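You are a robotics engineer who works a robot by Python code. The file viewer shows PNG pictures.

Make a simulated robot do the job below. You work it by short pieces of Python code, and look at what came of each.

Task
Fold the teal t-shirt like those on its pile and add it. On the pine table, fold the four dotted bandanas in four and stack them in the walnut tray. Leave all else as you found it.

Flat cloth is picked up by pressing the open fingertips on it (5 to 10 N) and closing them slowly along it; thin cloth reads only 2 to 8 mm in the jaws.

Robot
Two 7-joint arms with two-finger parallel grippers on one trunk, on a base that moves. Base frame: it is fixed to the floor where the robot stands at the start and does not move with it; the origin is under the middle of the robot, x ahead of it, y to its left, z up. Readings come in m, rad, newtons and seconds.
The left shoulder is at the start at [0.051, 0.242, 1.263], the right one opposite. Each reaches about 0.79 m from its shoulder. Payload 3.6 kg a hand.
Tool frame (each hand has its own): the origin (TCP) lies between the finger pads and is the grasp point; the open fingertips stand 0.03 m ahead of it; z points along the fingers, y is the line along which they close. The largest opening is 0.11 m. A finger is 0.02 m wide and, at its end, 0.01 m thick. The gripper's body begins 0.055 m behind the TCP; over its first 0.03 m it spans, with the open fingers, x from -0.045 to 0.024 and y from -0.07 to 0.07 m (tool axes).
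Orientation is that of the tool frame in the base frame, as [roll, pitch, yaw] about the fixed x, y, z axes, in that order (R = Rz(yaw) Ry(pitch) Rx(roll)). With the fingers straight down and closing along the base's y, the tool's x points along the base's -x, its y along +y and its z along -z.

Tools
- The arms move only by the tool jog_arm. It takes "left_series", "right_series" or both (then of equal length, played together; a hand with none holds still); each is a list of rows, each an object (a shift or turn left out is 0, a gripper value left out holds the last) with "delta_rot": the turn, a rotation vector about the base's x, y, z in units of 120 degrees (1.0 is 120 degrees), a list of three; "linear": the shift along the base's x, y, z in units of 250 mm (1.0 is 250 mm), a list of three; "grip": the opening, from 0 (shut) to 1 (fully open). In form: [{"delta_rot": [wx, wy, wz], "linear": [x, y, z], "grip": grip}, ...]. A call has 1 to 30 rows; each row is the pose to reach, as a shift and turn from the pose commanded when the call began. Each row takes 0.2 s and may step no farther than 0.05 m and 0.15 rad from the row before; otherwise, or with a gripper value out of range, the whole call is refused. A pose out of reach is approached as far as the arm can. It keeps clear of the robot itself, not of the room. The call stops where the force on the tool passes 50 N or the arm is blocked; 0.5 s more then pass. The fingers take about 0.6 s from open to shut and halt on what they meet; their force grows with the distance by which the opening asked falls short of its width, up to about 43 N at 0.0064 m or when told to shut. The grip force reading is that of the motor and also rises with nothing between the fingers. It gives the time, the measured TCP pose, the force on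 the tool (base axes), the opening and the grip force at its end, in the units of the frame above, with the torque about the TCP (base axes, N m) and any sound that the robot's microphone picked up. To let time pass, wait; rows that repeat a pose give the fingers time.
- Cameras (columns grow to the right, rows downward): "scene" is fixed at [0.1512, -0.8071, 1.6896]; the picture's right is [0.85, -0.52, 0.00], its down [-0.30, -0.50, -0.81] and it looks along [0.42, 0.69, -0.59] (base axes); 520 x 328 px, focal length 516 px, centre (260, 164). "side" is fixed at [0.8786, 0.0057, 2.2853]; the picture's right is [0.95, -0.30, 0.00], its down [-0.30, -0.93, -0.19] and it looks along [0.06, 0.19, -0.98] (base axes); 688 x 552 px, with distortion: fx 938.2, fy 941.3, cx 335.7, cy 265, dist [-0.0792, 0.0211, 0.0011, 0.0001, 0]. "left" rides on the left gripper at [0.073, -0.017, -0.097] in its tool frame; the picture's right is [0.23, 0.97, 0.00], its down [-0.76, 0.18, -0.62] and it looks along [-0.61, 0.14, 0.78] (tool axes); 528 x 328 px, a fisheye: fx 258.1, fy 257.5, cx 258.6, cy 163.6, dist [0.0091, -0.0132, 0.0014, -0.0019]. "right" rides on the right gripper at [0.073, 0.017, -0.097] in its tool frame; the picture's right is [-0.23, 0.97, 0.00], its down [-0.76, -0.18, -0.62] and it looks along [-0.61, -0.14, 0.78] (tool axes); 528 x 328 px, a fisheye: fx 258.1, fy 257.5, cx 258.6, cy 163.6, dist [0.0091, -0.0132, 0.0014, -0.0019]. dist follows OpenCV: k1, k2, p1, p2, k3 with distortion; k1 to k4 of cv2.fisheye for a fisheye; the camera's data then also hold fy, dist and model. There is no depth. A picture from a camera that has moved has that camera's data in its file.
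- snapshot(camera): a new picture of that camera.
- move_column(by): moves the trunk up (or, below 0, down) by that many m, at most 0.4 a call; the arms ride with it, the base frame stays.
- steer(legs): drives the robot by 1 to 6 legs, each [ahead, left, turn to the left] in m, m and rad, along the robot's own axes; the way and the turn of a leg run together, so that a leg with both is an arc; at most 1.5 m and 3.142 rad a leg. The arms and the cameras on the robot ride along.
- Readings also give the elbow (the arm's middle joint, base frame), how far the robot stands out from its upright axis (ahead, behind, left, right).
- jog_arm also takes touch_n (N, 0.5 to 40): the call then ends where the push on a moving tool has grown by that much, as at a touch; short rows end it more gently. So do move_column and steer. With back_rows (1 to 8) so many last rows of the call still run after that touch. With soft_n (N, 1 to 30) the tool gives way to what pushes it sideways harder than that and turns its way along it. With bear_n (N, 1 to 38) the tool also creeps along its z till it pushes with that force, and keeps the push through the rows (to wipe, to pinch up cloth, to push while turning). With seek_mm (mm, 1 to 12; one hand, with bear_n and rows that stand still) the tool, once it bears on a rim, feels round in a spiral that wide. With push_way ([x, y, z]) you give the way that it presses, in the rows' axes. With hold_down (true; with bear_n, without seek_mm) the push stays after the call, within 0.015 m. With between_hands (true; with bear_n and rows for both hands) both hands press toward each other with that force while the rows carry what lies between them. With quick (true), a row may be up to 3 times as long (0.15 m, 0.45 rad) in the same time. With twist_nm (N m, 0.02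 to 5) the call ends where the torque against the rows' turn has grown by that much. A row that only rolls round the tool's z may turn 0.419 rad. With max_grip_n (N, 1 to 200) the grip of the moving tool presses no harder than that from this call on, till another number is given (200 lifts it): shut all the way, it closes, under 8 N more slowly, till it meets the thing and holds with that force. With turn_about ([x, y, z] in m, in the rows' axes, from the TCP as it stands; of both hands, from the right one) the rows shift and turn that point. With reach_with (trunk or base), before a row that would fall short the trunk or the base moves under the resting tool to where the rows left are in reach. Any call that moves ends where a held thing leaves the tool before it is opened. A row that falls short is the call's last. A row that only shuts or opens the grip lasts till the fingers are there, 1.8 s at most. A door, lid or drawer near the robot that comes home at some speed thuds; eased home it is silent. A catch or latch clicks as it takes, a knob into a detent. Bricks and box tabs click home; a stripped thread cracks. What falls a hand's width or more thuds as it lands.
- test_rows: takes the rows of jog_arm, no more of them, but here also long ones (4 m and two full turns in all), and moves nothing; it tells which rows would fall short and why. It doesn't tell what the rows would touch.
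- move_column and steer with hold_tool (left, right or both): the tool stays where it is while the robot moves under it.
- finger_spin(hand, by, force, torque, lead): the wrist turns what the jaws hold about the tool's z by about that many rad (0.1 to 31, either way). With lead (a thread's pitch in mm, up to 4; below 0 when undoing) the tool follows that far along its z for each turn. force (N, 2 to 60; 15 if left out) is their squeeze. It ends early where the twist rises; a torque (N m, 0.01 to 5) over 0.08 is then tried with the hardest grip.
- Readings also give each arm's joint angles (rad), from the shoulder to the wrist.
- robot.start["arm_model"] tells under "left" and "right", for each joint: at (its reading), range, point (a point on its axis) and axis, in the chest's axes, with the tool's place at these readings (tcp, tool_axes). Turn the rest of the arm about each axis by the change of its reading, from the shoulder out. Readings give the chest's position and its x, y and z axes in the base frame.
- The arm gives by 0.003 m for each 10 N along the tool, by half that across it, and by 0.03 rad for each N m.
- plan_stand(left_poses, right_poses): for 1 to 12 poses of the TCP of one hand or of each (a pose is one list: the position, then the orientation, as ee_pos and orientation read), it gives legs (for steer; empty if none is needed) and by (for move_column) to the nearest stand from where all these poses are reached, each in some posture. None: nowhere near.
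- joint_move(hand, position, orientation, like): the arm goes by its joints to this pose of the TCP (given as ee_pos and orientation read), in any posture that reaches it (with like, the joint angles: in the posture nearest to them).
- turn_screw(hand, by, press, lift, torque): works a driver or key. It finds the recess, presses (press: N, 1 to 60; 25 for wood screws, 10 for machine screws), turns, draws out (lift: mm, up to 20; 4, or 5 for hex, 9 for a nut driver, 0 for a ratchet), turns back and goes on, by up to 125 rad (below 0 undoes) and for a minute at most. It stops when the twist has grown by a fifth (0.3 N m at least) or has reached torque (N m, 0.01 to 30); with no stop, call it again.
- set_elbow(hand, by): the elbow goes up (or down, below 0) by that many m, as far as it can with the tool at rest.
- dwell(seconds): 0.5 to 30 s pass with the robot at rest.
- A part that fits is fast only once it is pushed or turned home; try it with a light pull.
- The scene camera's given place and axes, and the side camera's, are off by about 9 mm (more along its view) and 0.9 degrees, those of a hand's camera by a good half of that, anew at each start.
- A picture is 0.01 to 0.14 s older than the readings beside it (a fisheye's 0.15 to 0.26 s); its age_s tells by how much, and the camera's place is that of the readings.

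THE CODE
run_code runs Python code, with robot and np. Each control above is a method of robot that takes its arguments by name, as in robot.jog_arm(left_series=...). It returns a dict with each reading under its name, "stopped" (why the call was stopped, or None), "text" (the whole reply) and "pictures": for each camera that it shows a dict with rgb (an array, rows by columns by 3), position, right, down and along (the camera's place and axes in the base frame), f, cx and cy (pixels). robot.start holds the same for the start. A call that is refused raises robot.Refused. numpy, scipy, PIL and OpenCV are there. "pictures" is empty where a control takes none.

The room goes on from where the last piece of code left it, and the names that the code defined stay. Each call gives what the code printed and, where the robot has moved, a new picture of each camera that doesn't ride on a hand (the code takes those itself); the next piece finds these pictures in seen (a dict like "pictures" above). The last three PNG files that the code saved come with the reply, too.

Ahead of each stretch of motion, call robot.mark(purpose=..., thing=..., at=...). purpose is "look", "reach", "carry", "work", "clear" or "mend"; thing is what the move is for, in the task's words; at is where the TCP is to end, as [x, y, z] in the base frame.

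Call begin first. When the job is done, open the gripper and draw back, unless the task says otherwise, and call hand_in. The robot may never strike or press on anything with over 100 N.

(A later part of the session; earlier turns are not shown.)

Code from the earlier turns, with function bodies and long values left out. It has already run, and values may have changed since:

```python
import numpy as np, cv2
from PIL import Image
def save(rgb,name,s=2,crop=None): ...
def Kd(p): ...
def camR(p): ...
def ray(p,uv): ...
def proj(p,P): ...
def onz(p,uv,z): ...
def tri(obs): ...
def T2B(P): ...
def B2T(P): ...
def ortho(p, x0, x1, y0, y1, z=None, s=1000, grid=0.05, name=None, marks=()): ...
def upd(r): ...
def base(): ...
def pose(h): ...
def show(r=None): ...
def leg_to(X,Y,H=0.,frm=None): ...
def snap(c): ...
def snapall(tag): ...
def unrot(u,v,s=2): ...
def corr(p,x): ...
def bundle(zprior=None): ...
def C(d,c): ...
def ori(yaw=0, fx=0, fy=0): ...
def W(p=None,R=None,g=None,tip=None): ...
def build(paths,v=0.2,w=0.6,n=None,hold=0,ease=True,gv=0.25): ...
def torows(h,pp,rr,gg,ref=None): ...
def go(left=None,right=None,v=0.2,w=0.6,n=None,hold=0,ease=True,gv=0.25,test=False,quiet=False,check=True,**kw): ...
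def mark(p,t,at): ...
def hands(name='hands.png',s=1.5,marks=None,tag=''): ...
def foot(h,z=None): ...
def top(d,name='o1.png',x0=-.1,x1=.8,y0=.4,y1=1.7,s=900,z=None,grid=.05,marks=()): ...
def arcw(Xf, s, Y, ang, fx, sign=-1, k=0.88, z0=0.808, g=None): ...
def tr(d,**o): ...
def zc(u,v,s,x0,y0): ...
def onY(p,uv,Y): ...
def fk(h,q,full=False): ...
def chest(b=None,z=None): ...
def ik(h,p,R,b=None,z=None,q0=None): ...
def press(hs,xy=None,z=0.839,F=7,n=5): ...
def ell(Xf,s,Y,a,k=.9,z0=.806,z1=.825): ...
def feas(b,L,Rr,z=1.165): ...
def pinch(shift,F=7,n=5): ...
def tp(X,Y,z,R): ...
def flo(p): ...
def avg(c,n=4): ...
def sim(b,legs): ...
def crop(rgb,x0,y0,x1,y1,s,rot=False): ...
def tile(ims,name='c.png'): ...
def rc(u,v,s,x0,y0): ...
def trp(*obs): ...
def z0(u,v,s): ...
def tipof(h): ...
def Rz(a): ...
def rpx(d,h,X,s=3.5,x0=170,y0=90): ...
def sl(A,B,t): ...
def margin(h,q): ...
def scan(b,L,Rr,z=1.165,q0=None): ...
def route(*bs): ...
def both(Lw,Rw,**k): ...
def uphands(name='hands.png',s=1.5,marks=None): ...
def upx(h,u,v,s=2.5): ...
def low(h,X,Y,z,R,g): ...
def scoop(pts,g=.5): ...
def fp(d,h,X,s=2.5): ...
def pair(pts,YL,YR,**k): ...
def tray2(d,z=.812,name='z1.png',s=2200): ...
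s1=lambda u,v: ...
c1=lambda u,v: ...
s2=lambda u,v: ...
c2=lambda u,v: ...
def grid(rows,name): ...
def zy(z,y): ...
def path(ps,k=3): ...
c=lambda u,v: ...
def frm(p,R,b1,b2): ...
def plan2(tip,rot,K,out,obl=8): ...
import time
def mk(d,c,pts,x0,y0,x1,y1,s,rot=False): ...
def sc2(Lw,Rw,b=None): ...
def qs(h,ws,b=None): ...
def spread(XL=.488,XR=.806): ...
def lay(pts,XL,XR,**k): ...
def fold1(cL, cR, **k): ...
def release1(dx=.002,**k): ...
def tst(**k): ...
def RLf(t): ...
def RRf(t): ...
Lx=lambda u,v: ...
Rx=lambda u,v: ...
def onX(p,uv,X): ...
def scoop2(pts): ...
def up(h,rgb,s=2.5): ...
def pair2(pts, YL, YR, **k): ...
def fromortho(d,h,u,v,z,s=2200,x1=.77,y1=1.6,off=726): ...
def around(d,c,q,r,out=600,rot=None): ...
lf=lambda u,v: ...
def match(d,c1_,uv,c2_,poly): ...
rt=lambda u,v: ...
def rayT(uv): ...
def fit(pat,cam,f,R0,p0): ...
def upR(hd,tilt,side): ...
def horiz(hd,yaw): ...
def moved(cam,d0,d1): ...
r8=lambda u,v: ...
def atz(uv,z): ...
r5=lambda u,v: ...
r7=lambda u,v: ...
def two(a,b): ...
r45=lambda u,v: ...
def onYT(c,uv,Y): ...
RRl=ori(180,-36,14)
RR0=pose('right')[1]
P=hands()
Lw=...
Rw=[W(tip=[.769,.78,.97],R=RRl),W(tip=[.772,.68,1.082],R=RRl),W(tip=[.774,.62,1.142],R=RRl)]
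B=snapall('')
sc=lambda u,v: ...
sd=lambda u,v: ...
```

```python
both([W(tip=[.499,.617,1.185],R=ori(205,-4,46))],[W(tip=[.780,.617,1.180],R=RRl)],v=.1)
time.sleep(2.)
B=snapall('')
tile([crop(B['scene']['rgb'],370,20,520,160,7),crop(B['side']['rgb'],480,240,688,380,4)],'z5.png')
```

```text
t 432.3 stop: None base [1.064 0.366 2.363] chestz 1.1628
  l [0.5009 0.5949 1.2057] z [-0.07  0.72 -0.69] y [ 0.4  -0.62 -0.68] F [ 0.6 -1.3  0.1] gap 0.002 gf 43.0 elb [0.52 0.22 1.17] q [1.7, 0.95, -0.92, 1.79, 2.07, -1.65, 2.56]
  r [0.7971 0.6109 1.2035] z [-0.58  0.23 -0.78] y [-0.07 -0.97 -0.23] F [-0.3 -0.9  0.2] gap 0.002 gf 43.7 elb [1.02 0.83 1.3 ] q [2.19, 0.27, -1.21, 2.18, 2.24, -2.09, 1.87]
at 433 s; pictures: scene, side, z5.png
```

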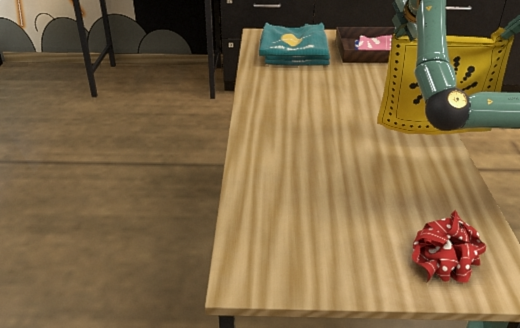

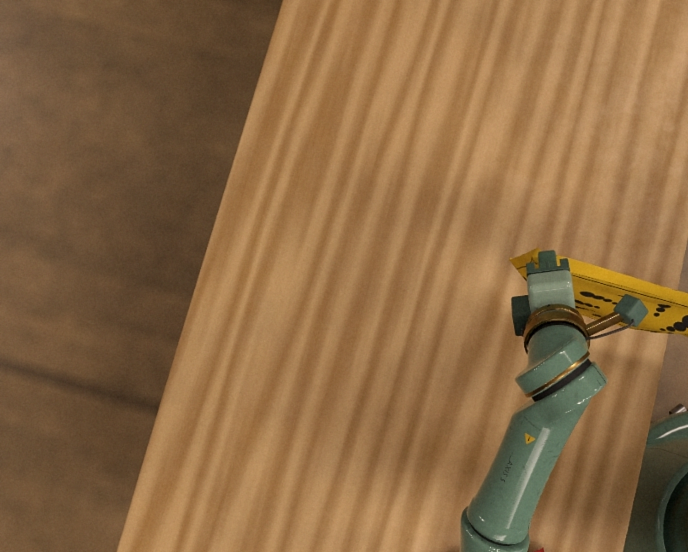

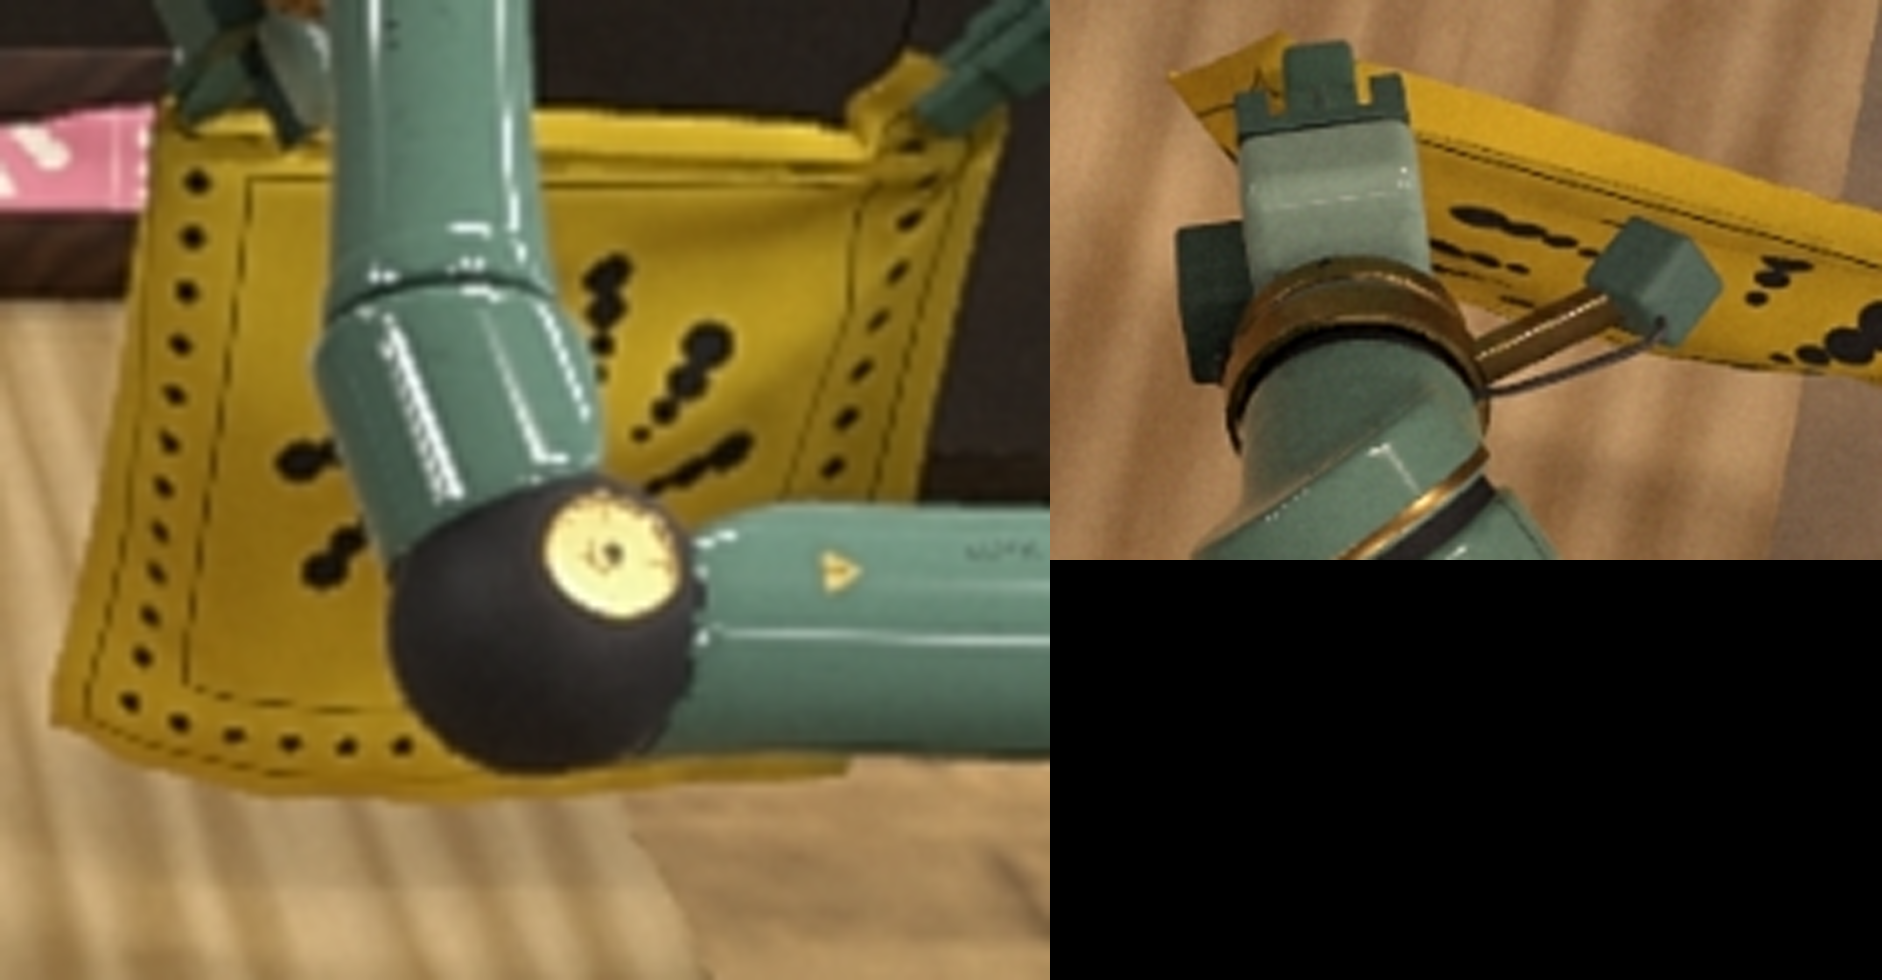

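```python
RR1=ori(180,-36,2)
pts=[(.59,1.15,-3,46,RR1),(.60,1.128,-4,46,RR1),(.645,1.113,-6,46,sl(RR1,RRl,.5)),(.71,1.097,-10,45,RRl),(.765,1.04,-15,43,RRl)]
Lw=[W(tip=[.499,Y+.002,z+.002],R=ori(205,fx,fy)) for Y,z,fx,fy,R in pts]; Rw=[W(tip=[.781,Y-.002,z-.002],R=R) for Y,z,fx,fy,R in pts]
mark('work','yellow dotted bandana',[.795,.87,.94])
both(Lw,Rw,v=.12,w=.45)
P=snapall(''); top(P,'z5.png',.4,.86,.5,1.05,s=1500); tile([crop(P['scene']['rgb'],355,50,510,170,8)],'z6.png')
```

```text
t 435.9 stop: None base [1.064 0.366 2.363] chestz 1.1635
  l [0.5058 0.747  1.063 ] z [-0.23  0.67 -0.7 ] y [ 0.33 -0.63 -0.71] F [ 1.9 -1.4  0.1] gap 0.002 gf 43.5 elb [0.54 0.34 1.11] q [1.5, 0.55, -1.1, 1.57, 1.41, -1.41, 2.55]
  r [0.7986 0.7558 1.0611] z [-0.58  0.22 -0.78] y [-0.08 -0.97 -0.22] F [-1.4 -0.8  0.7] gap 0.002 gf 42.2 elb [1.11 0.9  1.11] q [1.51, 0.65, -1.13, 2.32, 1.67, -2.0, 1.39]
at 437 s; pictures: scene, side, z5.png, z6.png
```

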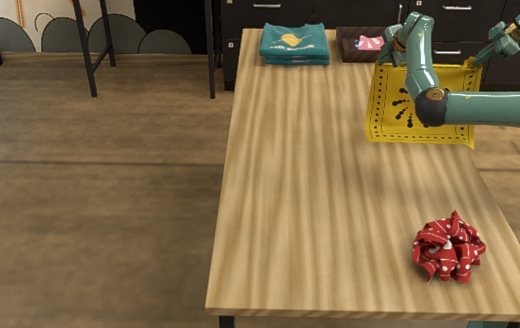

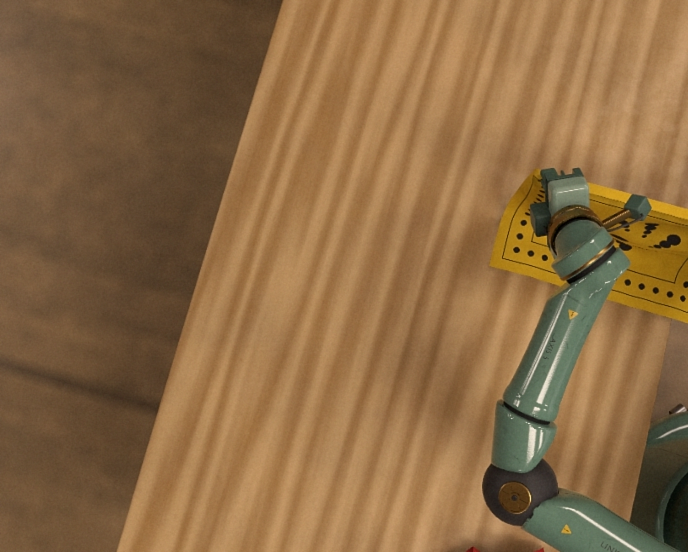

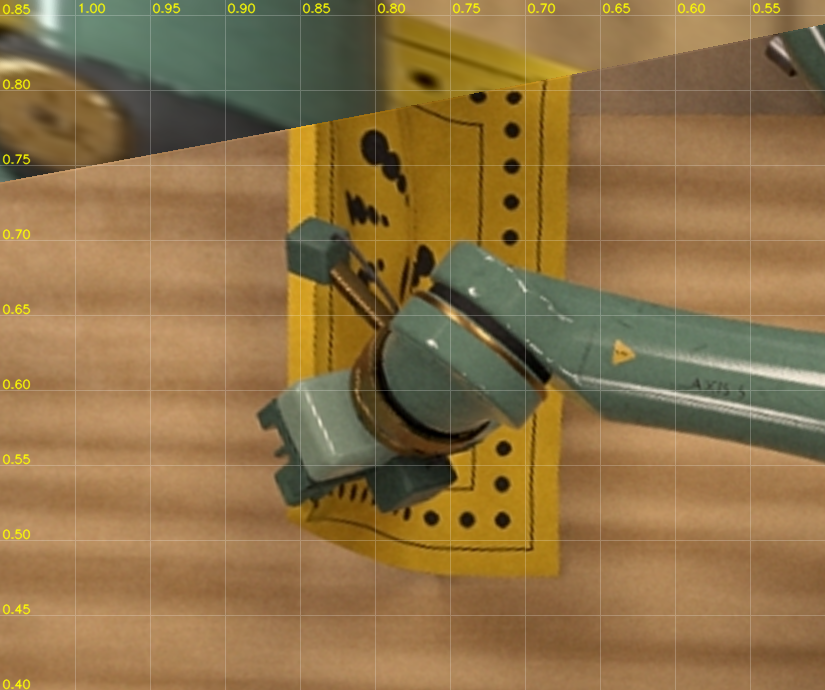

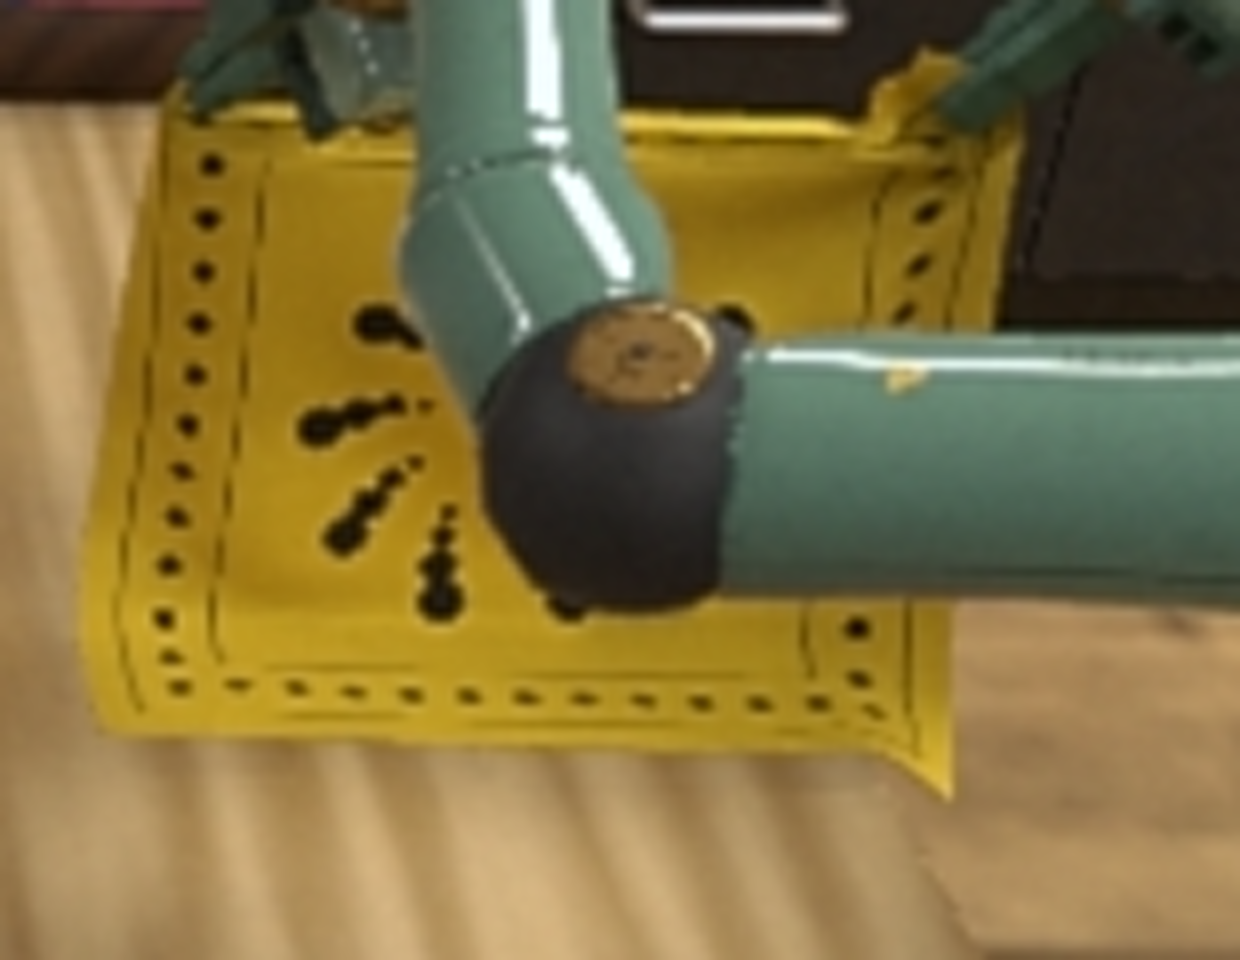

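```python
import inspect
show()
```

```text
t 435.9 stop: None base [1.064 0.366 2.363] chestz 1.1635
  l [0.5058 0.747  1.063 ] z [-0.23  0.67 -0.7 ] y [ 0.33 -0.63 -0.71] F [ 1.9 -1.4  0.1] gap 0.002 gf 43.5 elb [0.54 0.34 1.11] q [1.5, 0.55, -1.1, 1.57, 1.41, -1.41, 2.55]
  r [0.7986 0.7558 1.0611] z [-0.58  0.22 -0.78] y [-0.08 -0.97 -0.22] F [-1.4 -0.8  0.7] gap 0.002 gf 42.2 elb [1.11 0.9  1.11] q [1.51, 0.65, -1.13, 2.32, 1.67, -2.0, 1.39]
at 437 s; pictures: none, as the robot has not moved
```

```python
P=hands('h1.png'); top(P,'o1.png',.4,.9,.5,1.05,s=1500)
Image.fromarray(cv2.resize(P['scene']['rgb'],None,fx=2,fy=2,interpolation=cv2.INTER_CUBIC)).save('sc1.png')
print(tipof('left'),tipof('right'))
print(pose('left')[1].round(2),RRl.round(2))
```

```text
[0.49906349 0.76721426 1.04189612] [0.78116684 0.76253981 1.03763513]
[[ 0.92  0.33 -0.23]
 [ 0.39 -0.63  0.67]
 [ 0.08 -0.71 -0.7 ]] [[ 0.81 -0.07 -0.58]
 [ 0.07 -0.97  0.23]
 [-0.58 -0.23 -0.78]]
at 437 s; pictures: h1.png, o1.png, sc1.png
```

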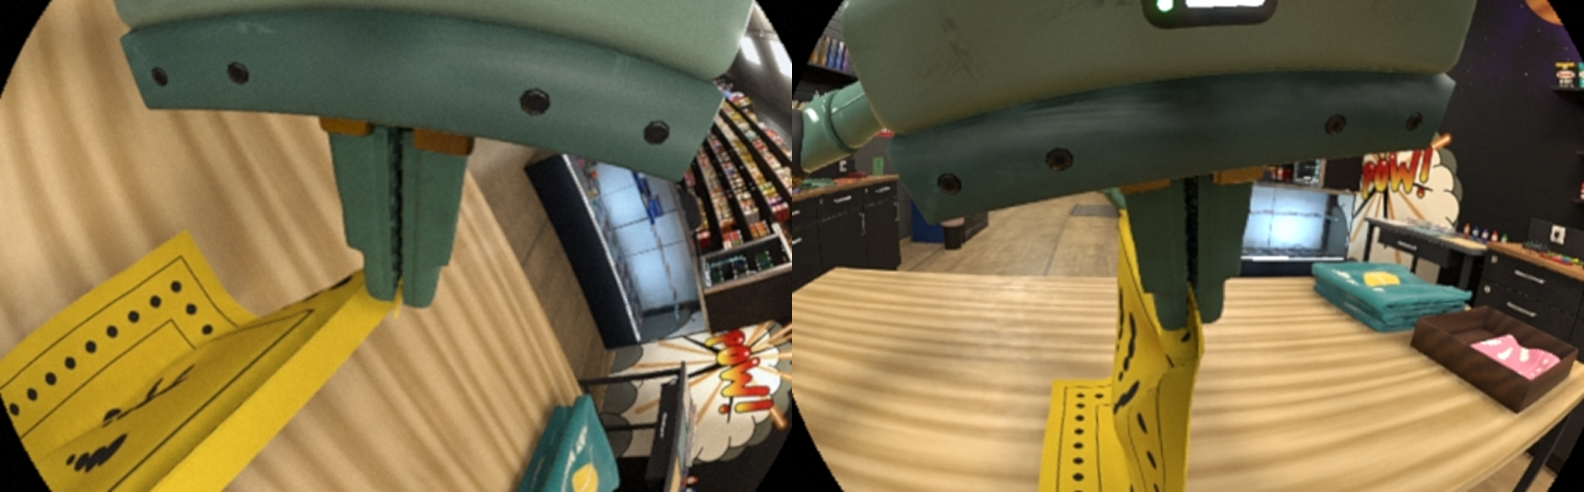

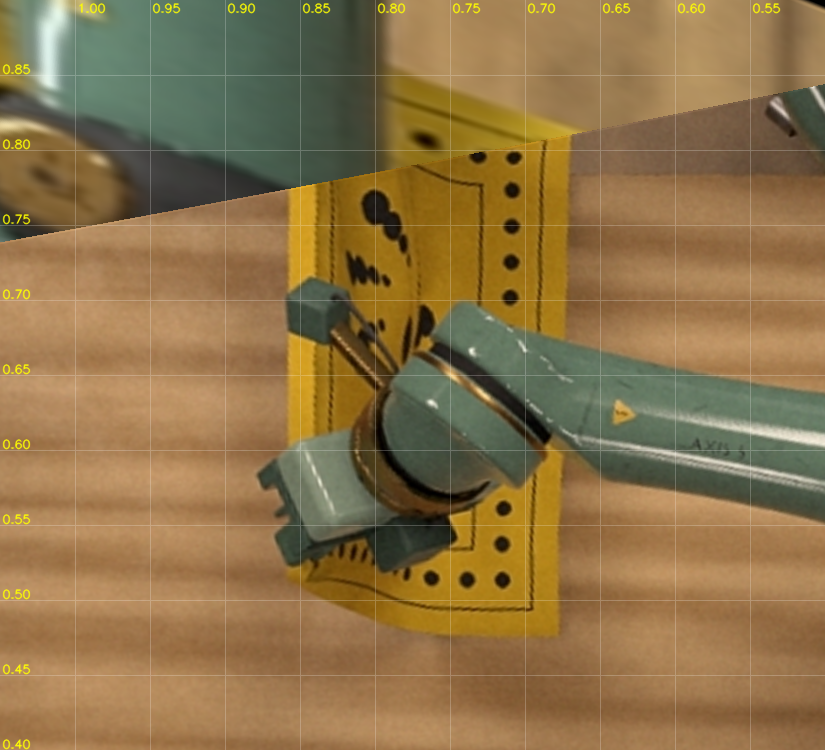

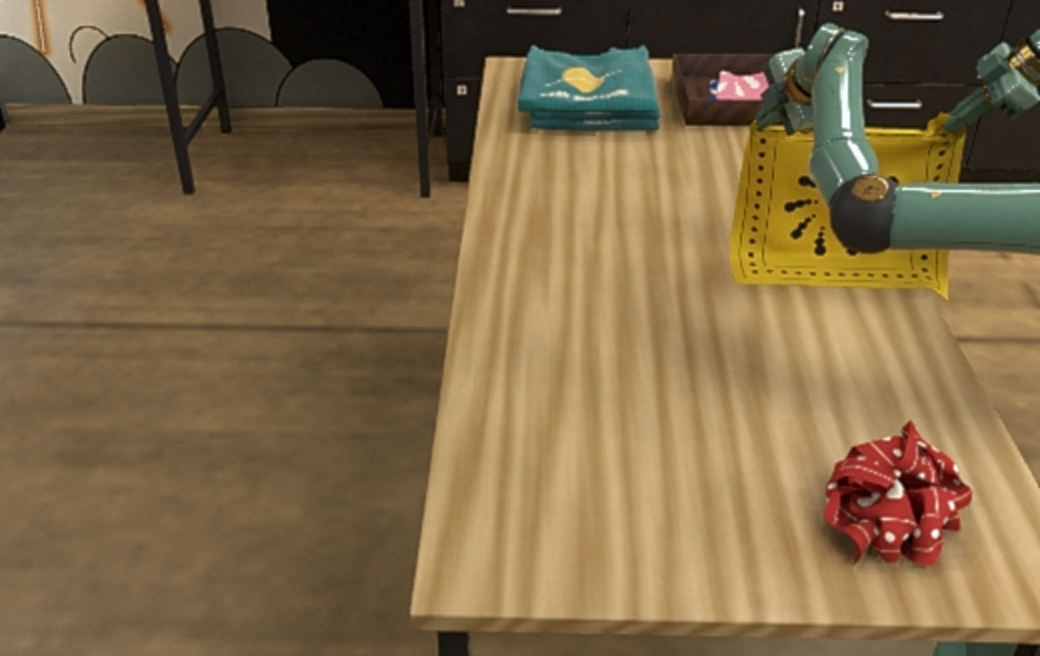

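```python
Lw=[W(tip=[.499,.835,.975],R=ori(205,-20,42)),W(tip=[.499,.878,.93],R=ori(205,-24,40))]
Rw=[W(tip=[.781,.831,.972],R=RRl),W(tip=[.781,.874,.927],R=RRl)]
print(tst(left=Lw,right=Rw))
mark('work','yellow bandana',[.499,.878,.93])
both(Lw,Rw,v=.12)
P=hands('h2.png'); top(P,'o2.png',.4,.9,.5,1.05,s=1500)
```

```text
every row is in reach
t 439.1 stop: None base [1.064 0.366 2.363] chestz 1.1635
  l [0.5113 0.8595 0.9506] z [-0.38  0.62 -0.69] y [ 0.27 -0.64 -0.72] F [ 3.4 -1.2  0.4] gap 0.002 gf 42.5 elb [0.61 0.45 1.07] q [1.42, 0.13, -1.21, 0.99, 0.97, -1.13, 2.44]
  r [0.799  0.8672 0.9507] z [-0.58  0.23 -0.78] y [-0.07 -0.97 -0.23] F [-2.3 -0.5  0.6] gap 0.002 gf 43.3 elb [1.19 0.89 1.04] q [1.12, 0.84, -1.03, 2.08, 1.25, -1.52, 0.77]
at 440 s; pictures: scene, side, h2.png, o2.png
```

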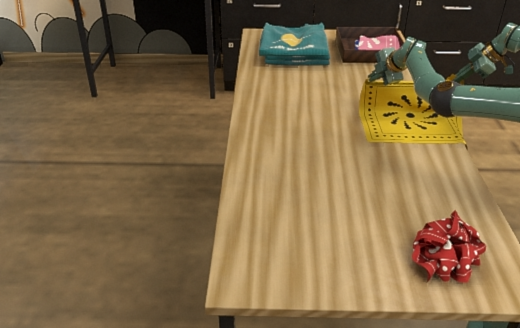

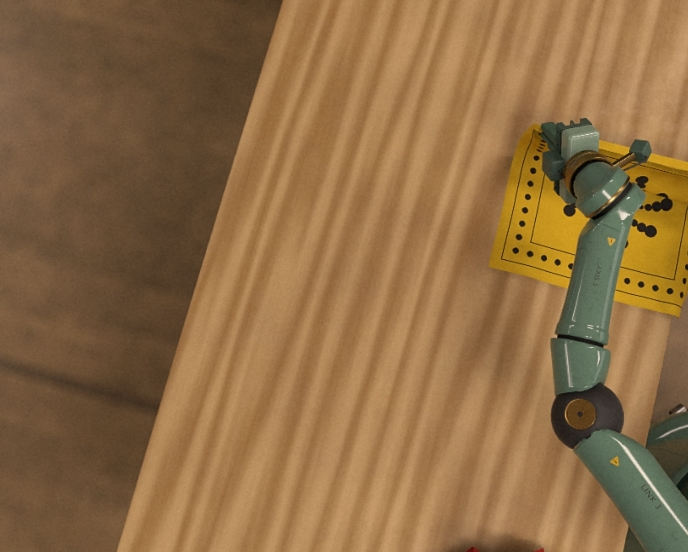

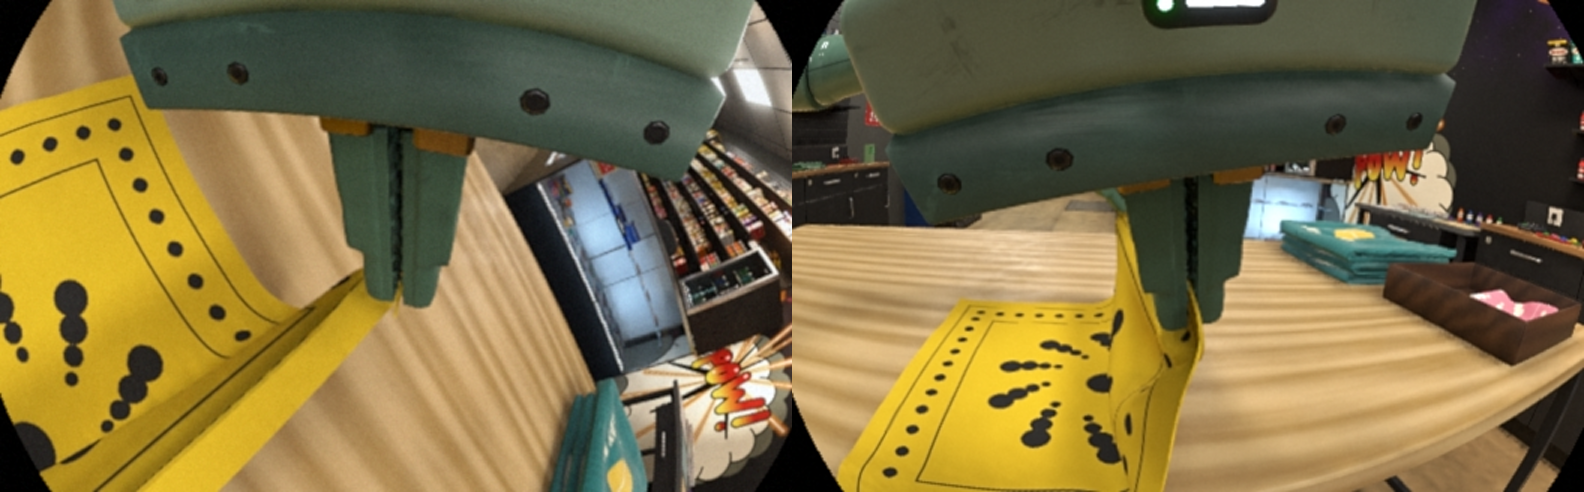

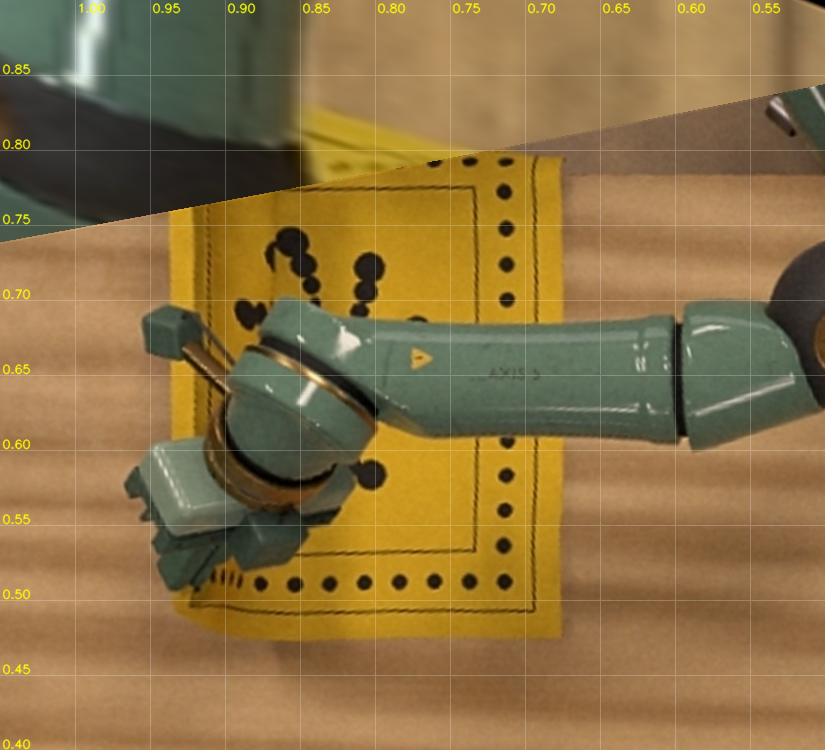

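```python
for t in (45,55,65):
    Rf=RRf(t)
    Lw=[W(tip=[.498,.84,.948],R=ori(205,-20,41)),W(tip=[.497,.765,.908],R=ori(203,-10,42)),W(tip=[.496,.724,.855],R=ori(200,-4,44)),W(tip=[.496,.711,.824],R=ori(200,-2,46))]
    Rw=[W(tip=[.78,.836,.945],R=sl(RRl,Rf,.15)),W(tip=[.779,.761,.905],R=sl(RRl,Rf,.55)),W(tip=[.778,.72,.852],R=sl(RRl,Rf,.88)),W(tip=[.778,.707,.82],R=Rf)]
    print(t,tst(left=Lw,right=Rw))
    z=Rf[:,2]
    print('   ',tst(right=Rw+[W(tip=np.array([.778,.707,.82])-z*.06,R=Rf),W(tip=[.85,.74,.93],R=Rf)]))
```

```text
45 every row is in reach
    right hand would fall short: row 16, 17 (row 16: joint 4 at its end (1 is at the shoulder); short by 0.013 m and 0.0 rad; the last pose is in reach with the trunk moved b
55 every row is in reach
    right hand would fall short: row 17, 18 (row 17: joint 4 at its end (1 is at the shoulder); short by 0.024 m and 0.0 rad; the last pose is in reach with the trunk moved b
65 every row is in reach
    right hand would fall short: row 18 (row 18: joint 4 at its end (1 is at the shoulder); short by 0.022 m and 0.0 rad; the last pose is in reach with the trunk moved by 0.
at 440 s; pictures: scene, side
```

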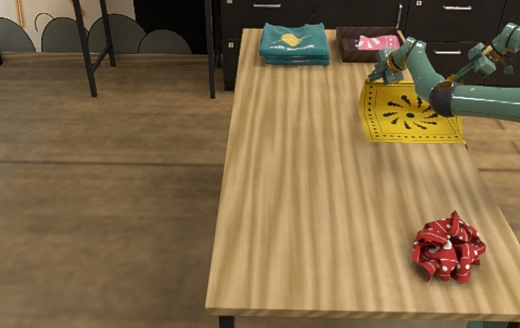

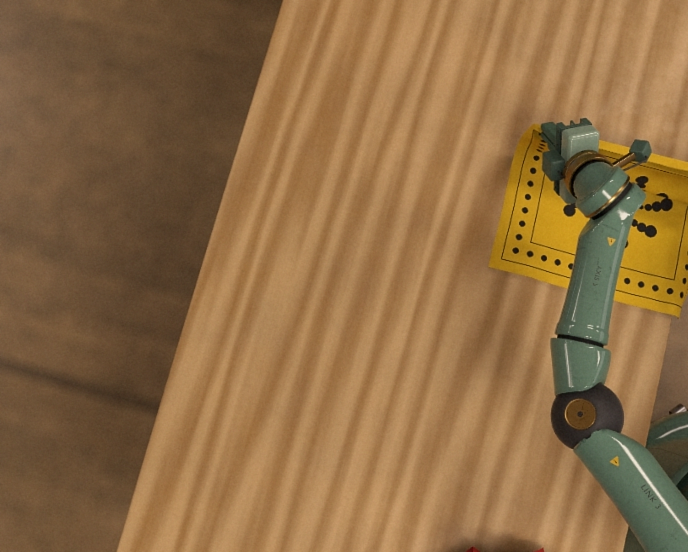

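```python
for t in (45,55,65):
    Rf=RRf(t)
    Rw=[W(tip=[.78,.836,.945],R=sl(RRl,Rf,.15)),W(tip=[.779,.761,.905],R=sl(RRl,Rf,.55)),W(tip=[.778,.72,.852],R=sl(RRl,Rf,.88)),W(tip=[.778,.707,.82],R=Rf)]
    for e in ([.84,.707,.83],[.84,.707,.85],[.845,.72,.86],[.86,.76,.87]):
        print(t,e,tst(right=Rw+[W(tip=e,R=Rf)])[:130])
```

```text
45 [0.84, 0.707, 0.83] every row is in reach
45 [0.84, 0.707, 0.85] every row is in reach
45 [0.845, 0.72, 0.86] every row is in reach
45 [0.86, 0.76, 0.87] every row is in reach
55 [0.84, 0.707, 0.83] every row is in reach
55 [0.84, 0.707, 0.85] every row is in reach
55 [0.845, 0.72, 0.86] every row is in reach
55 [0.86, 0.76, 0.87] every row is in reach
65 [0.84, 0.707, 0.83] every row is in reach
65 [0.84, 0.707, 0.85] every row is in reach
65 [0.845, 0.72, 0.86] every row is in reach
65 [0.86, 0.76, 0.87] every row is in reach
at 440 s; pictures: scene, side
```

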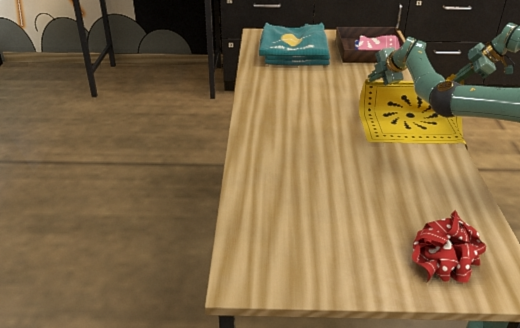

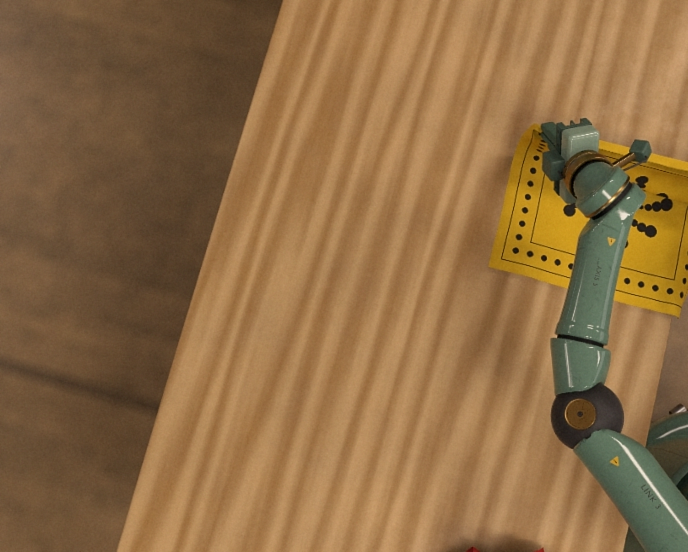

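```python
Rf=RRf(60)
Lw=[W(tip=[.498,.84,.948],R=ori(205,-20,41)),W(tip=[.497,.765,.908],R=ori(203,-10,42)),W(tip=[.497,.726,.86],R=ori(200,-4,44)),W(tip=[.497,.716,.834],R=ori(200,-2,46))]
Rw=[W(tip=[.779,.836,.945],R=sl(RRl,Rf,.15)),W(tip=[.778,.761,.905],R=sl(RRl,Rf,.55)),W(tip=[.777,.722,.858],R=sl(RRl,Rf,.88)),W(tip=[.777,.712,.832],R=Rf)]
mark('work','yellow bandana',[.497,.716,.834])
both(Lw,Rw,v=.11,w=.55)
P=hands('h3.png'); top(P,'o3.png',.4,.9,.5,1.05,s=1500)
```

```text
t 443.3 stop: None base [1.064 0.366 2.363] chestz 1.1629
  l [0.4965 0.6943 0.855 ] z [-0.03  0.72 -0.69] y [ 0.33 -0.65 -0.69] F [ 0.4 -1.   0.4] gap 0.002 gf 43.1 elb [0.56 0.28 1.01] q [1.08, 0.68, -1.1, 1.48, 1.37, -0.86, 2.0]
  r [0.803  0.7117 0.8473] z [-0.86 -0.   -0.5 ] y [ 0.5   0.   -0.86] F [ 0.4 -0.6  0.8] gap 0.002 gf 43.0 elb [1.21 0.86 0.99] q [0.92, 0.84, -1.5, 2.22, 0.17, -0.84, -0.29]
at 443 s; pictures: scene, side, h3.png, o3.png
```

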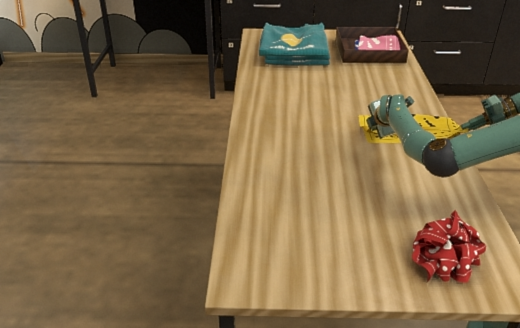

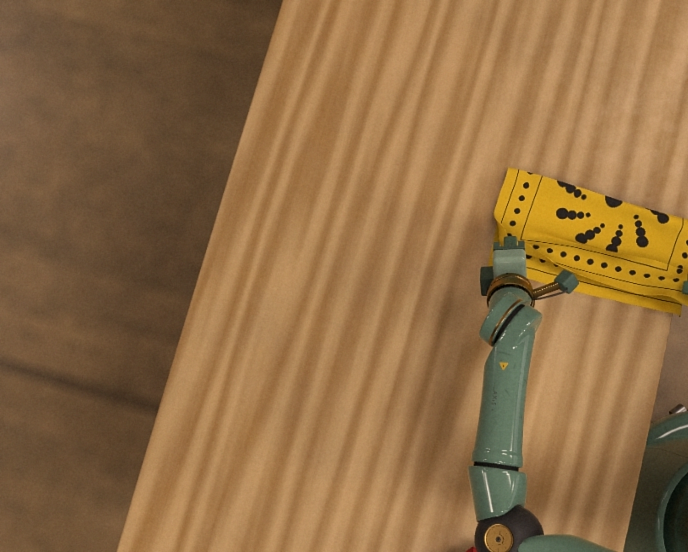

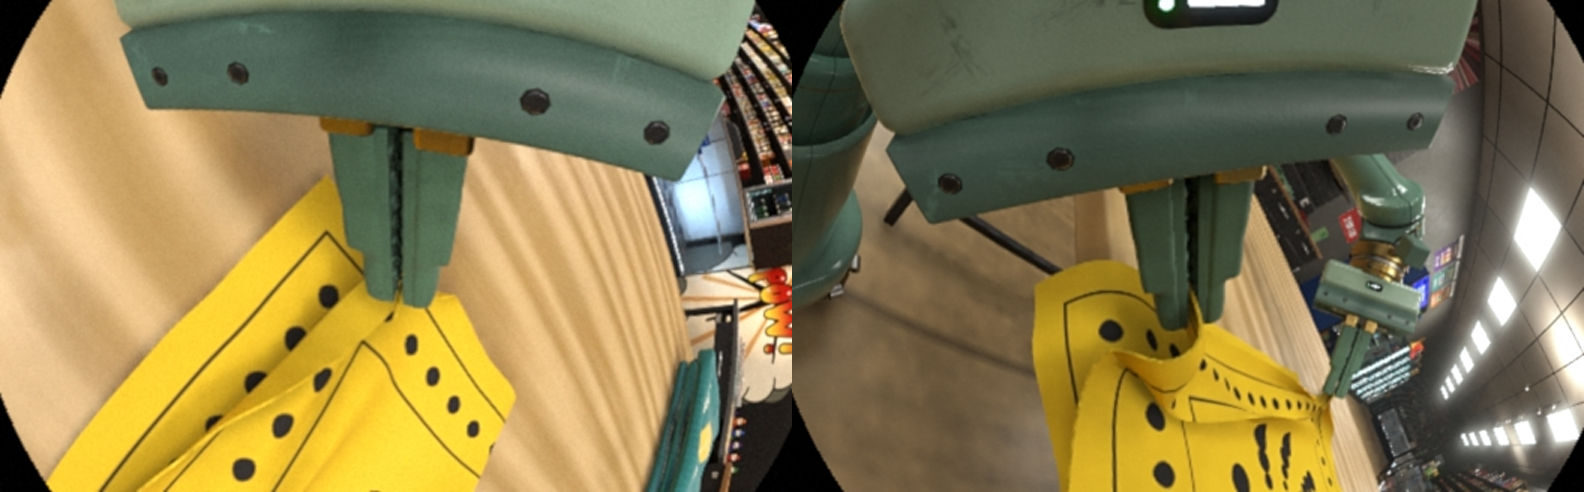

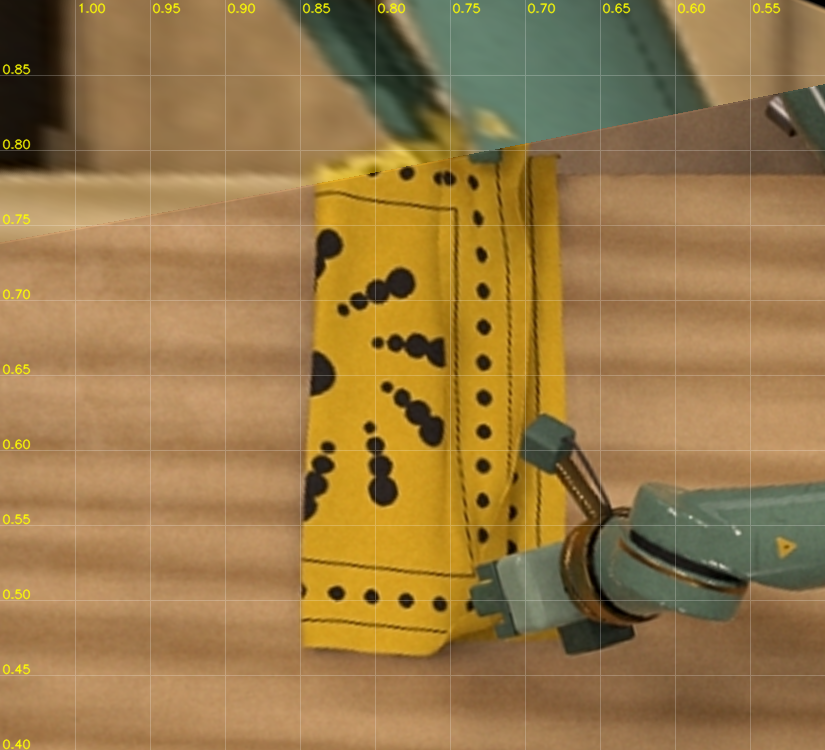

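```python
print(B2T(P['side']['position']))
a=cv2.resize(P['left']['rgb'][::-1,::-1][100:328,60:400].copy(),None,fx=3,fy=3,interpolation=cv2.INTER_CUBIC)
b=cv2.resize(P['right']['rgb'][::-1,::-1][100:328,120:460].copy(),None,fx=3,fy=3,interpolation=cv2.INTER_CUBIC)
Image.fromarray(np.hstack([a,b])).save('z3.png')
Image.fromarray(cv2.resize(P['side']['rgb'][140:340,470:688].copy(),None,fx=5,fy=5,interpolation=cv2.INTER_CUBIC)).save('z4.png')
```

```text
[0.31588422 0.33888878 2.2853    ]
at 443 s; pictures: z4.png
```

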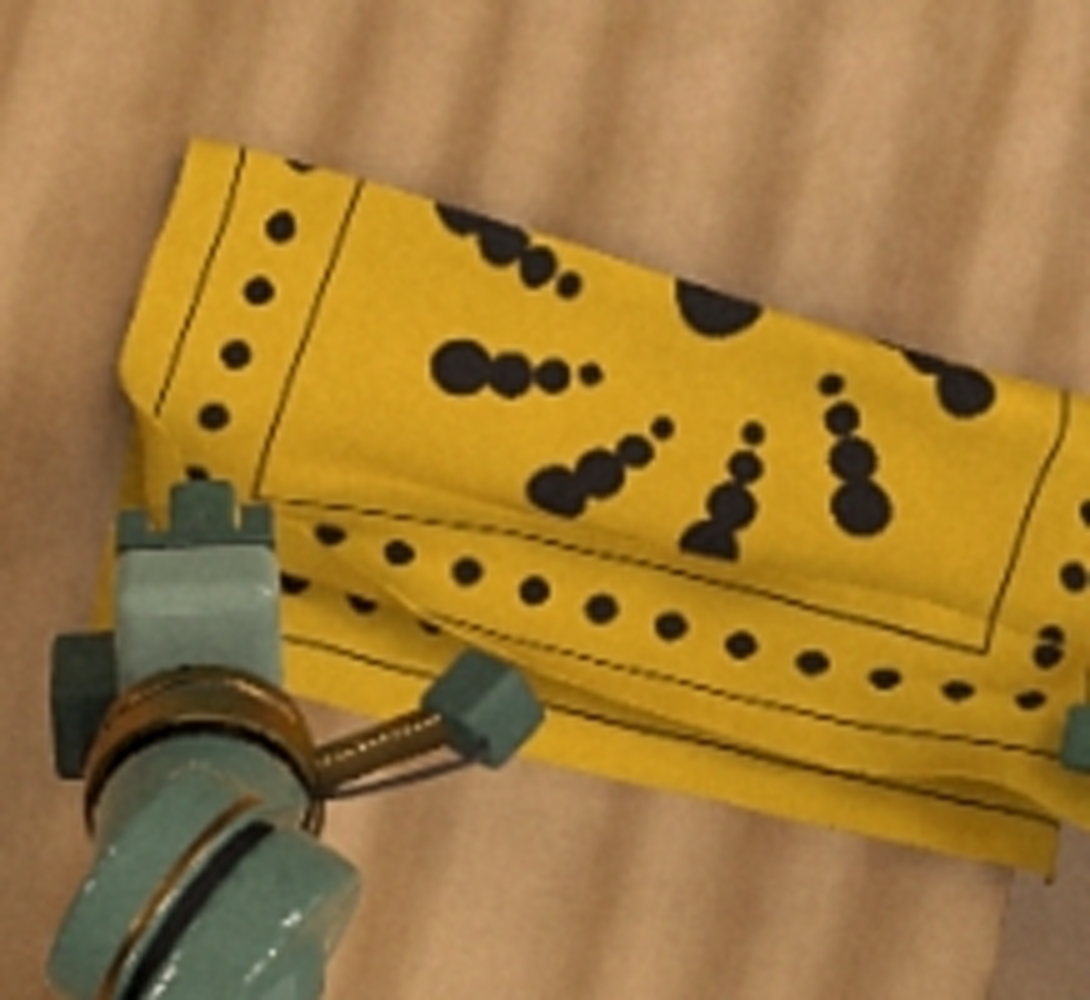

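```python
a=crop(P['left']['rgb'],100,150,380,328,3,True); b=crop(P['right']['rgb'],130,150,410,328,3,True)
Image.fromarray(np.hstack([a,b])).save('zz31.png')
```

```text
at 443 s; pictures: zz31.png
```

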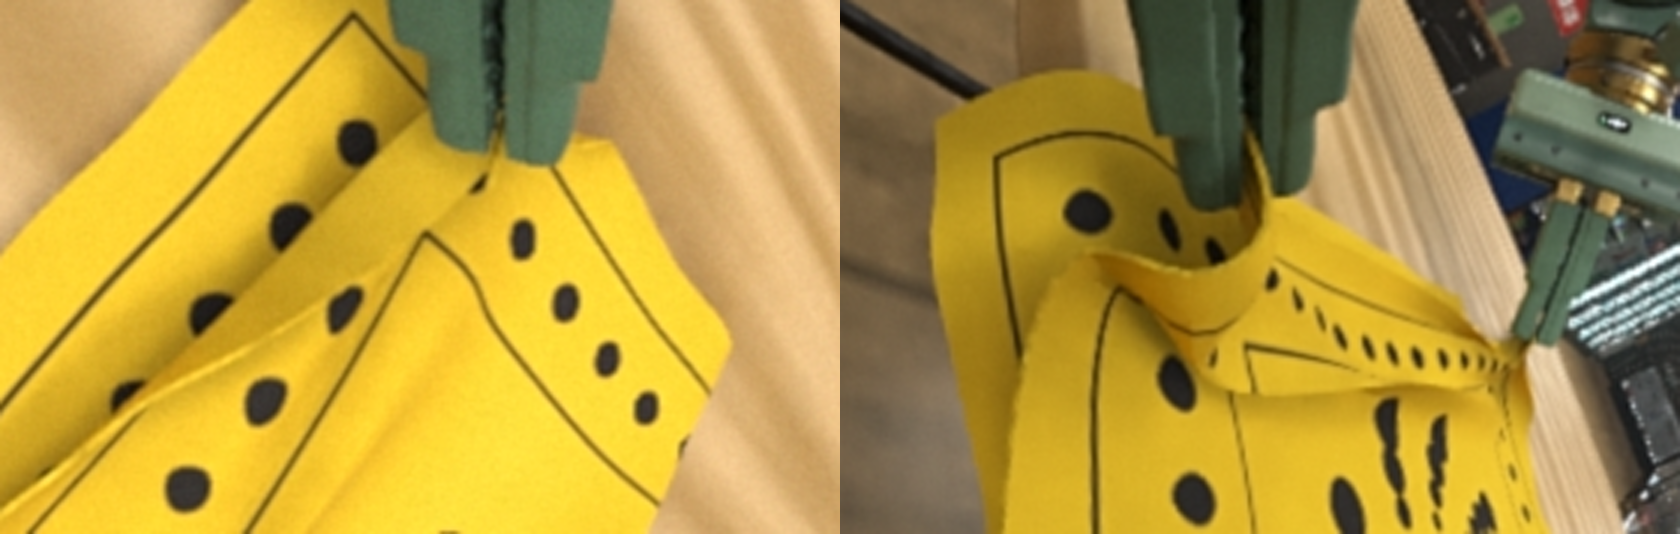

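```python
tr(P,left=rc(426,234,3,100,150),side=zc(257,496,5,470,140))
tr(P,right=rc(1247-840,346,3,130,150),side=zc(987,651,5,470,140))
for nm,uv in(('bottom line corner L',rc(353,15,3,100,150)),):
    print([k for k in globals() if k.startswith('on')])
```

```text
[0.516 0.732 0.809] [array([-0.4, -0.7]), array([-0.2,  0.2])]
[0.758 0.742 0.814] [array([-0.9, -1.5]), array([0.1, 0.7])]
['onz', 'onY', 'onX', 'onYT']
at 443 s; pictures: none, as the robot has not moved
```

```python
Lw=[W(tip=[.505,.724,.858],R=ori(200,-2,46)),W(tip=[.515,.719,.85],R=ori(200,-2,48)),W(tip=[.515,.711,.823],R=ori(200,-2,50))]
Rw=[W(tip=[.785,.718,.856],R=Rf),W(tip=[.795,.711,.848],R=RRf(63)),W(tip=[.795,.701,.82],R=RRf(66))]
print(tst(left=Lw,right=Rw))
mark('work','yellow bandana',[.515,.711,.823])
both(Lw,Rw,v=.07)
P=hands('h4.png'); top(P,'o4.png',.4,.9,.5,1.05,s=1500)
```

```text
every row is in reach
t 445.1 stop: None base [1.064 0.366 2.363] chestz 1.1629
  l [0.5166 0.6876 0.8427] z [-0.03  0.77 -0.64] y [ 0.33 -0.6  -0.73] F [ 0.5 -1.3  0.6] gap 0.002 gf 43.4 elb [0.57 0.26 1.  ] q [0.99, 0.71, -1.08, 1.55, 1.26, -0.75, 2.02]
  r [0.8221 0.7006 0.832 ] z [-0.91  0.01 -0.41] y [ 0.41  0.   -0.91] F [ 0.4 -0.7  0.7] gap 0.002 gf 43.1 elb [1.24 0.84 0.97] q [0.72, 0.87, -1.42, 2.2, -0.18, -0.72, -0.2]
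at 445 s; pictures: scene, side, h4.png, o4.png
```

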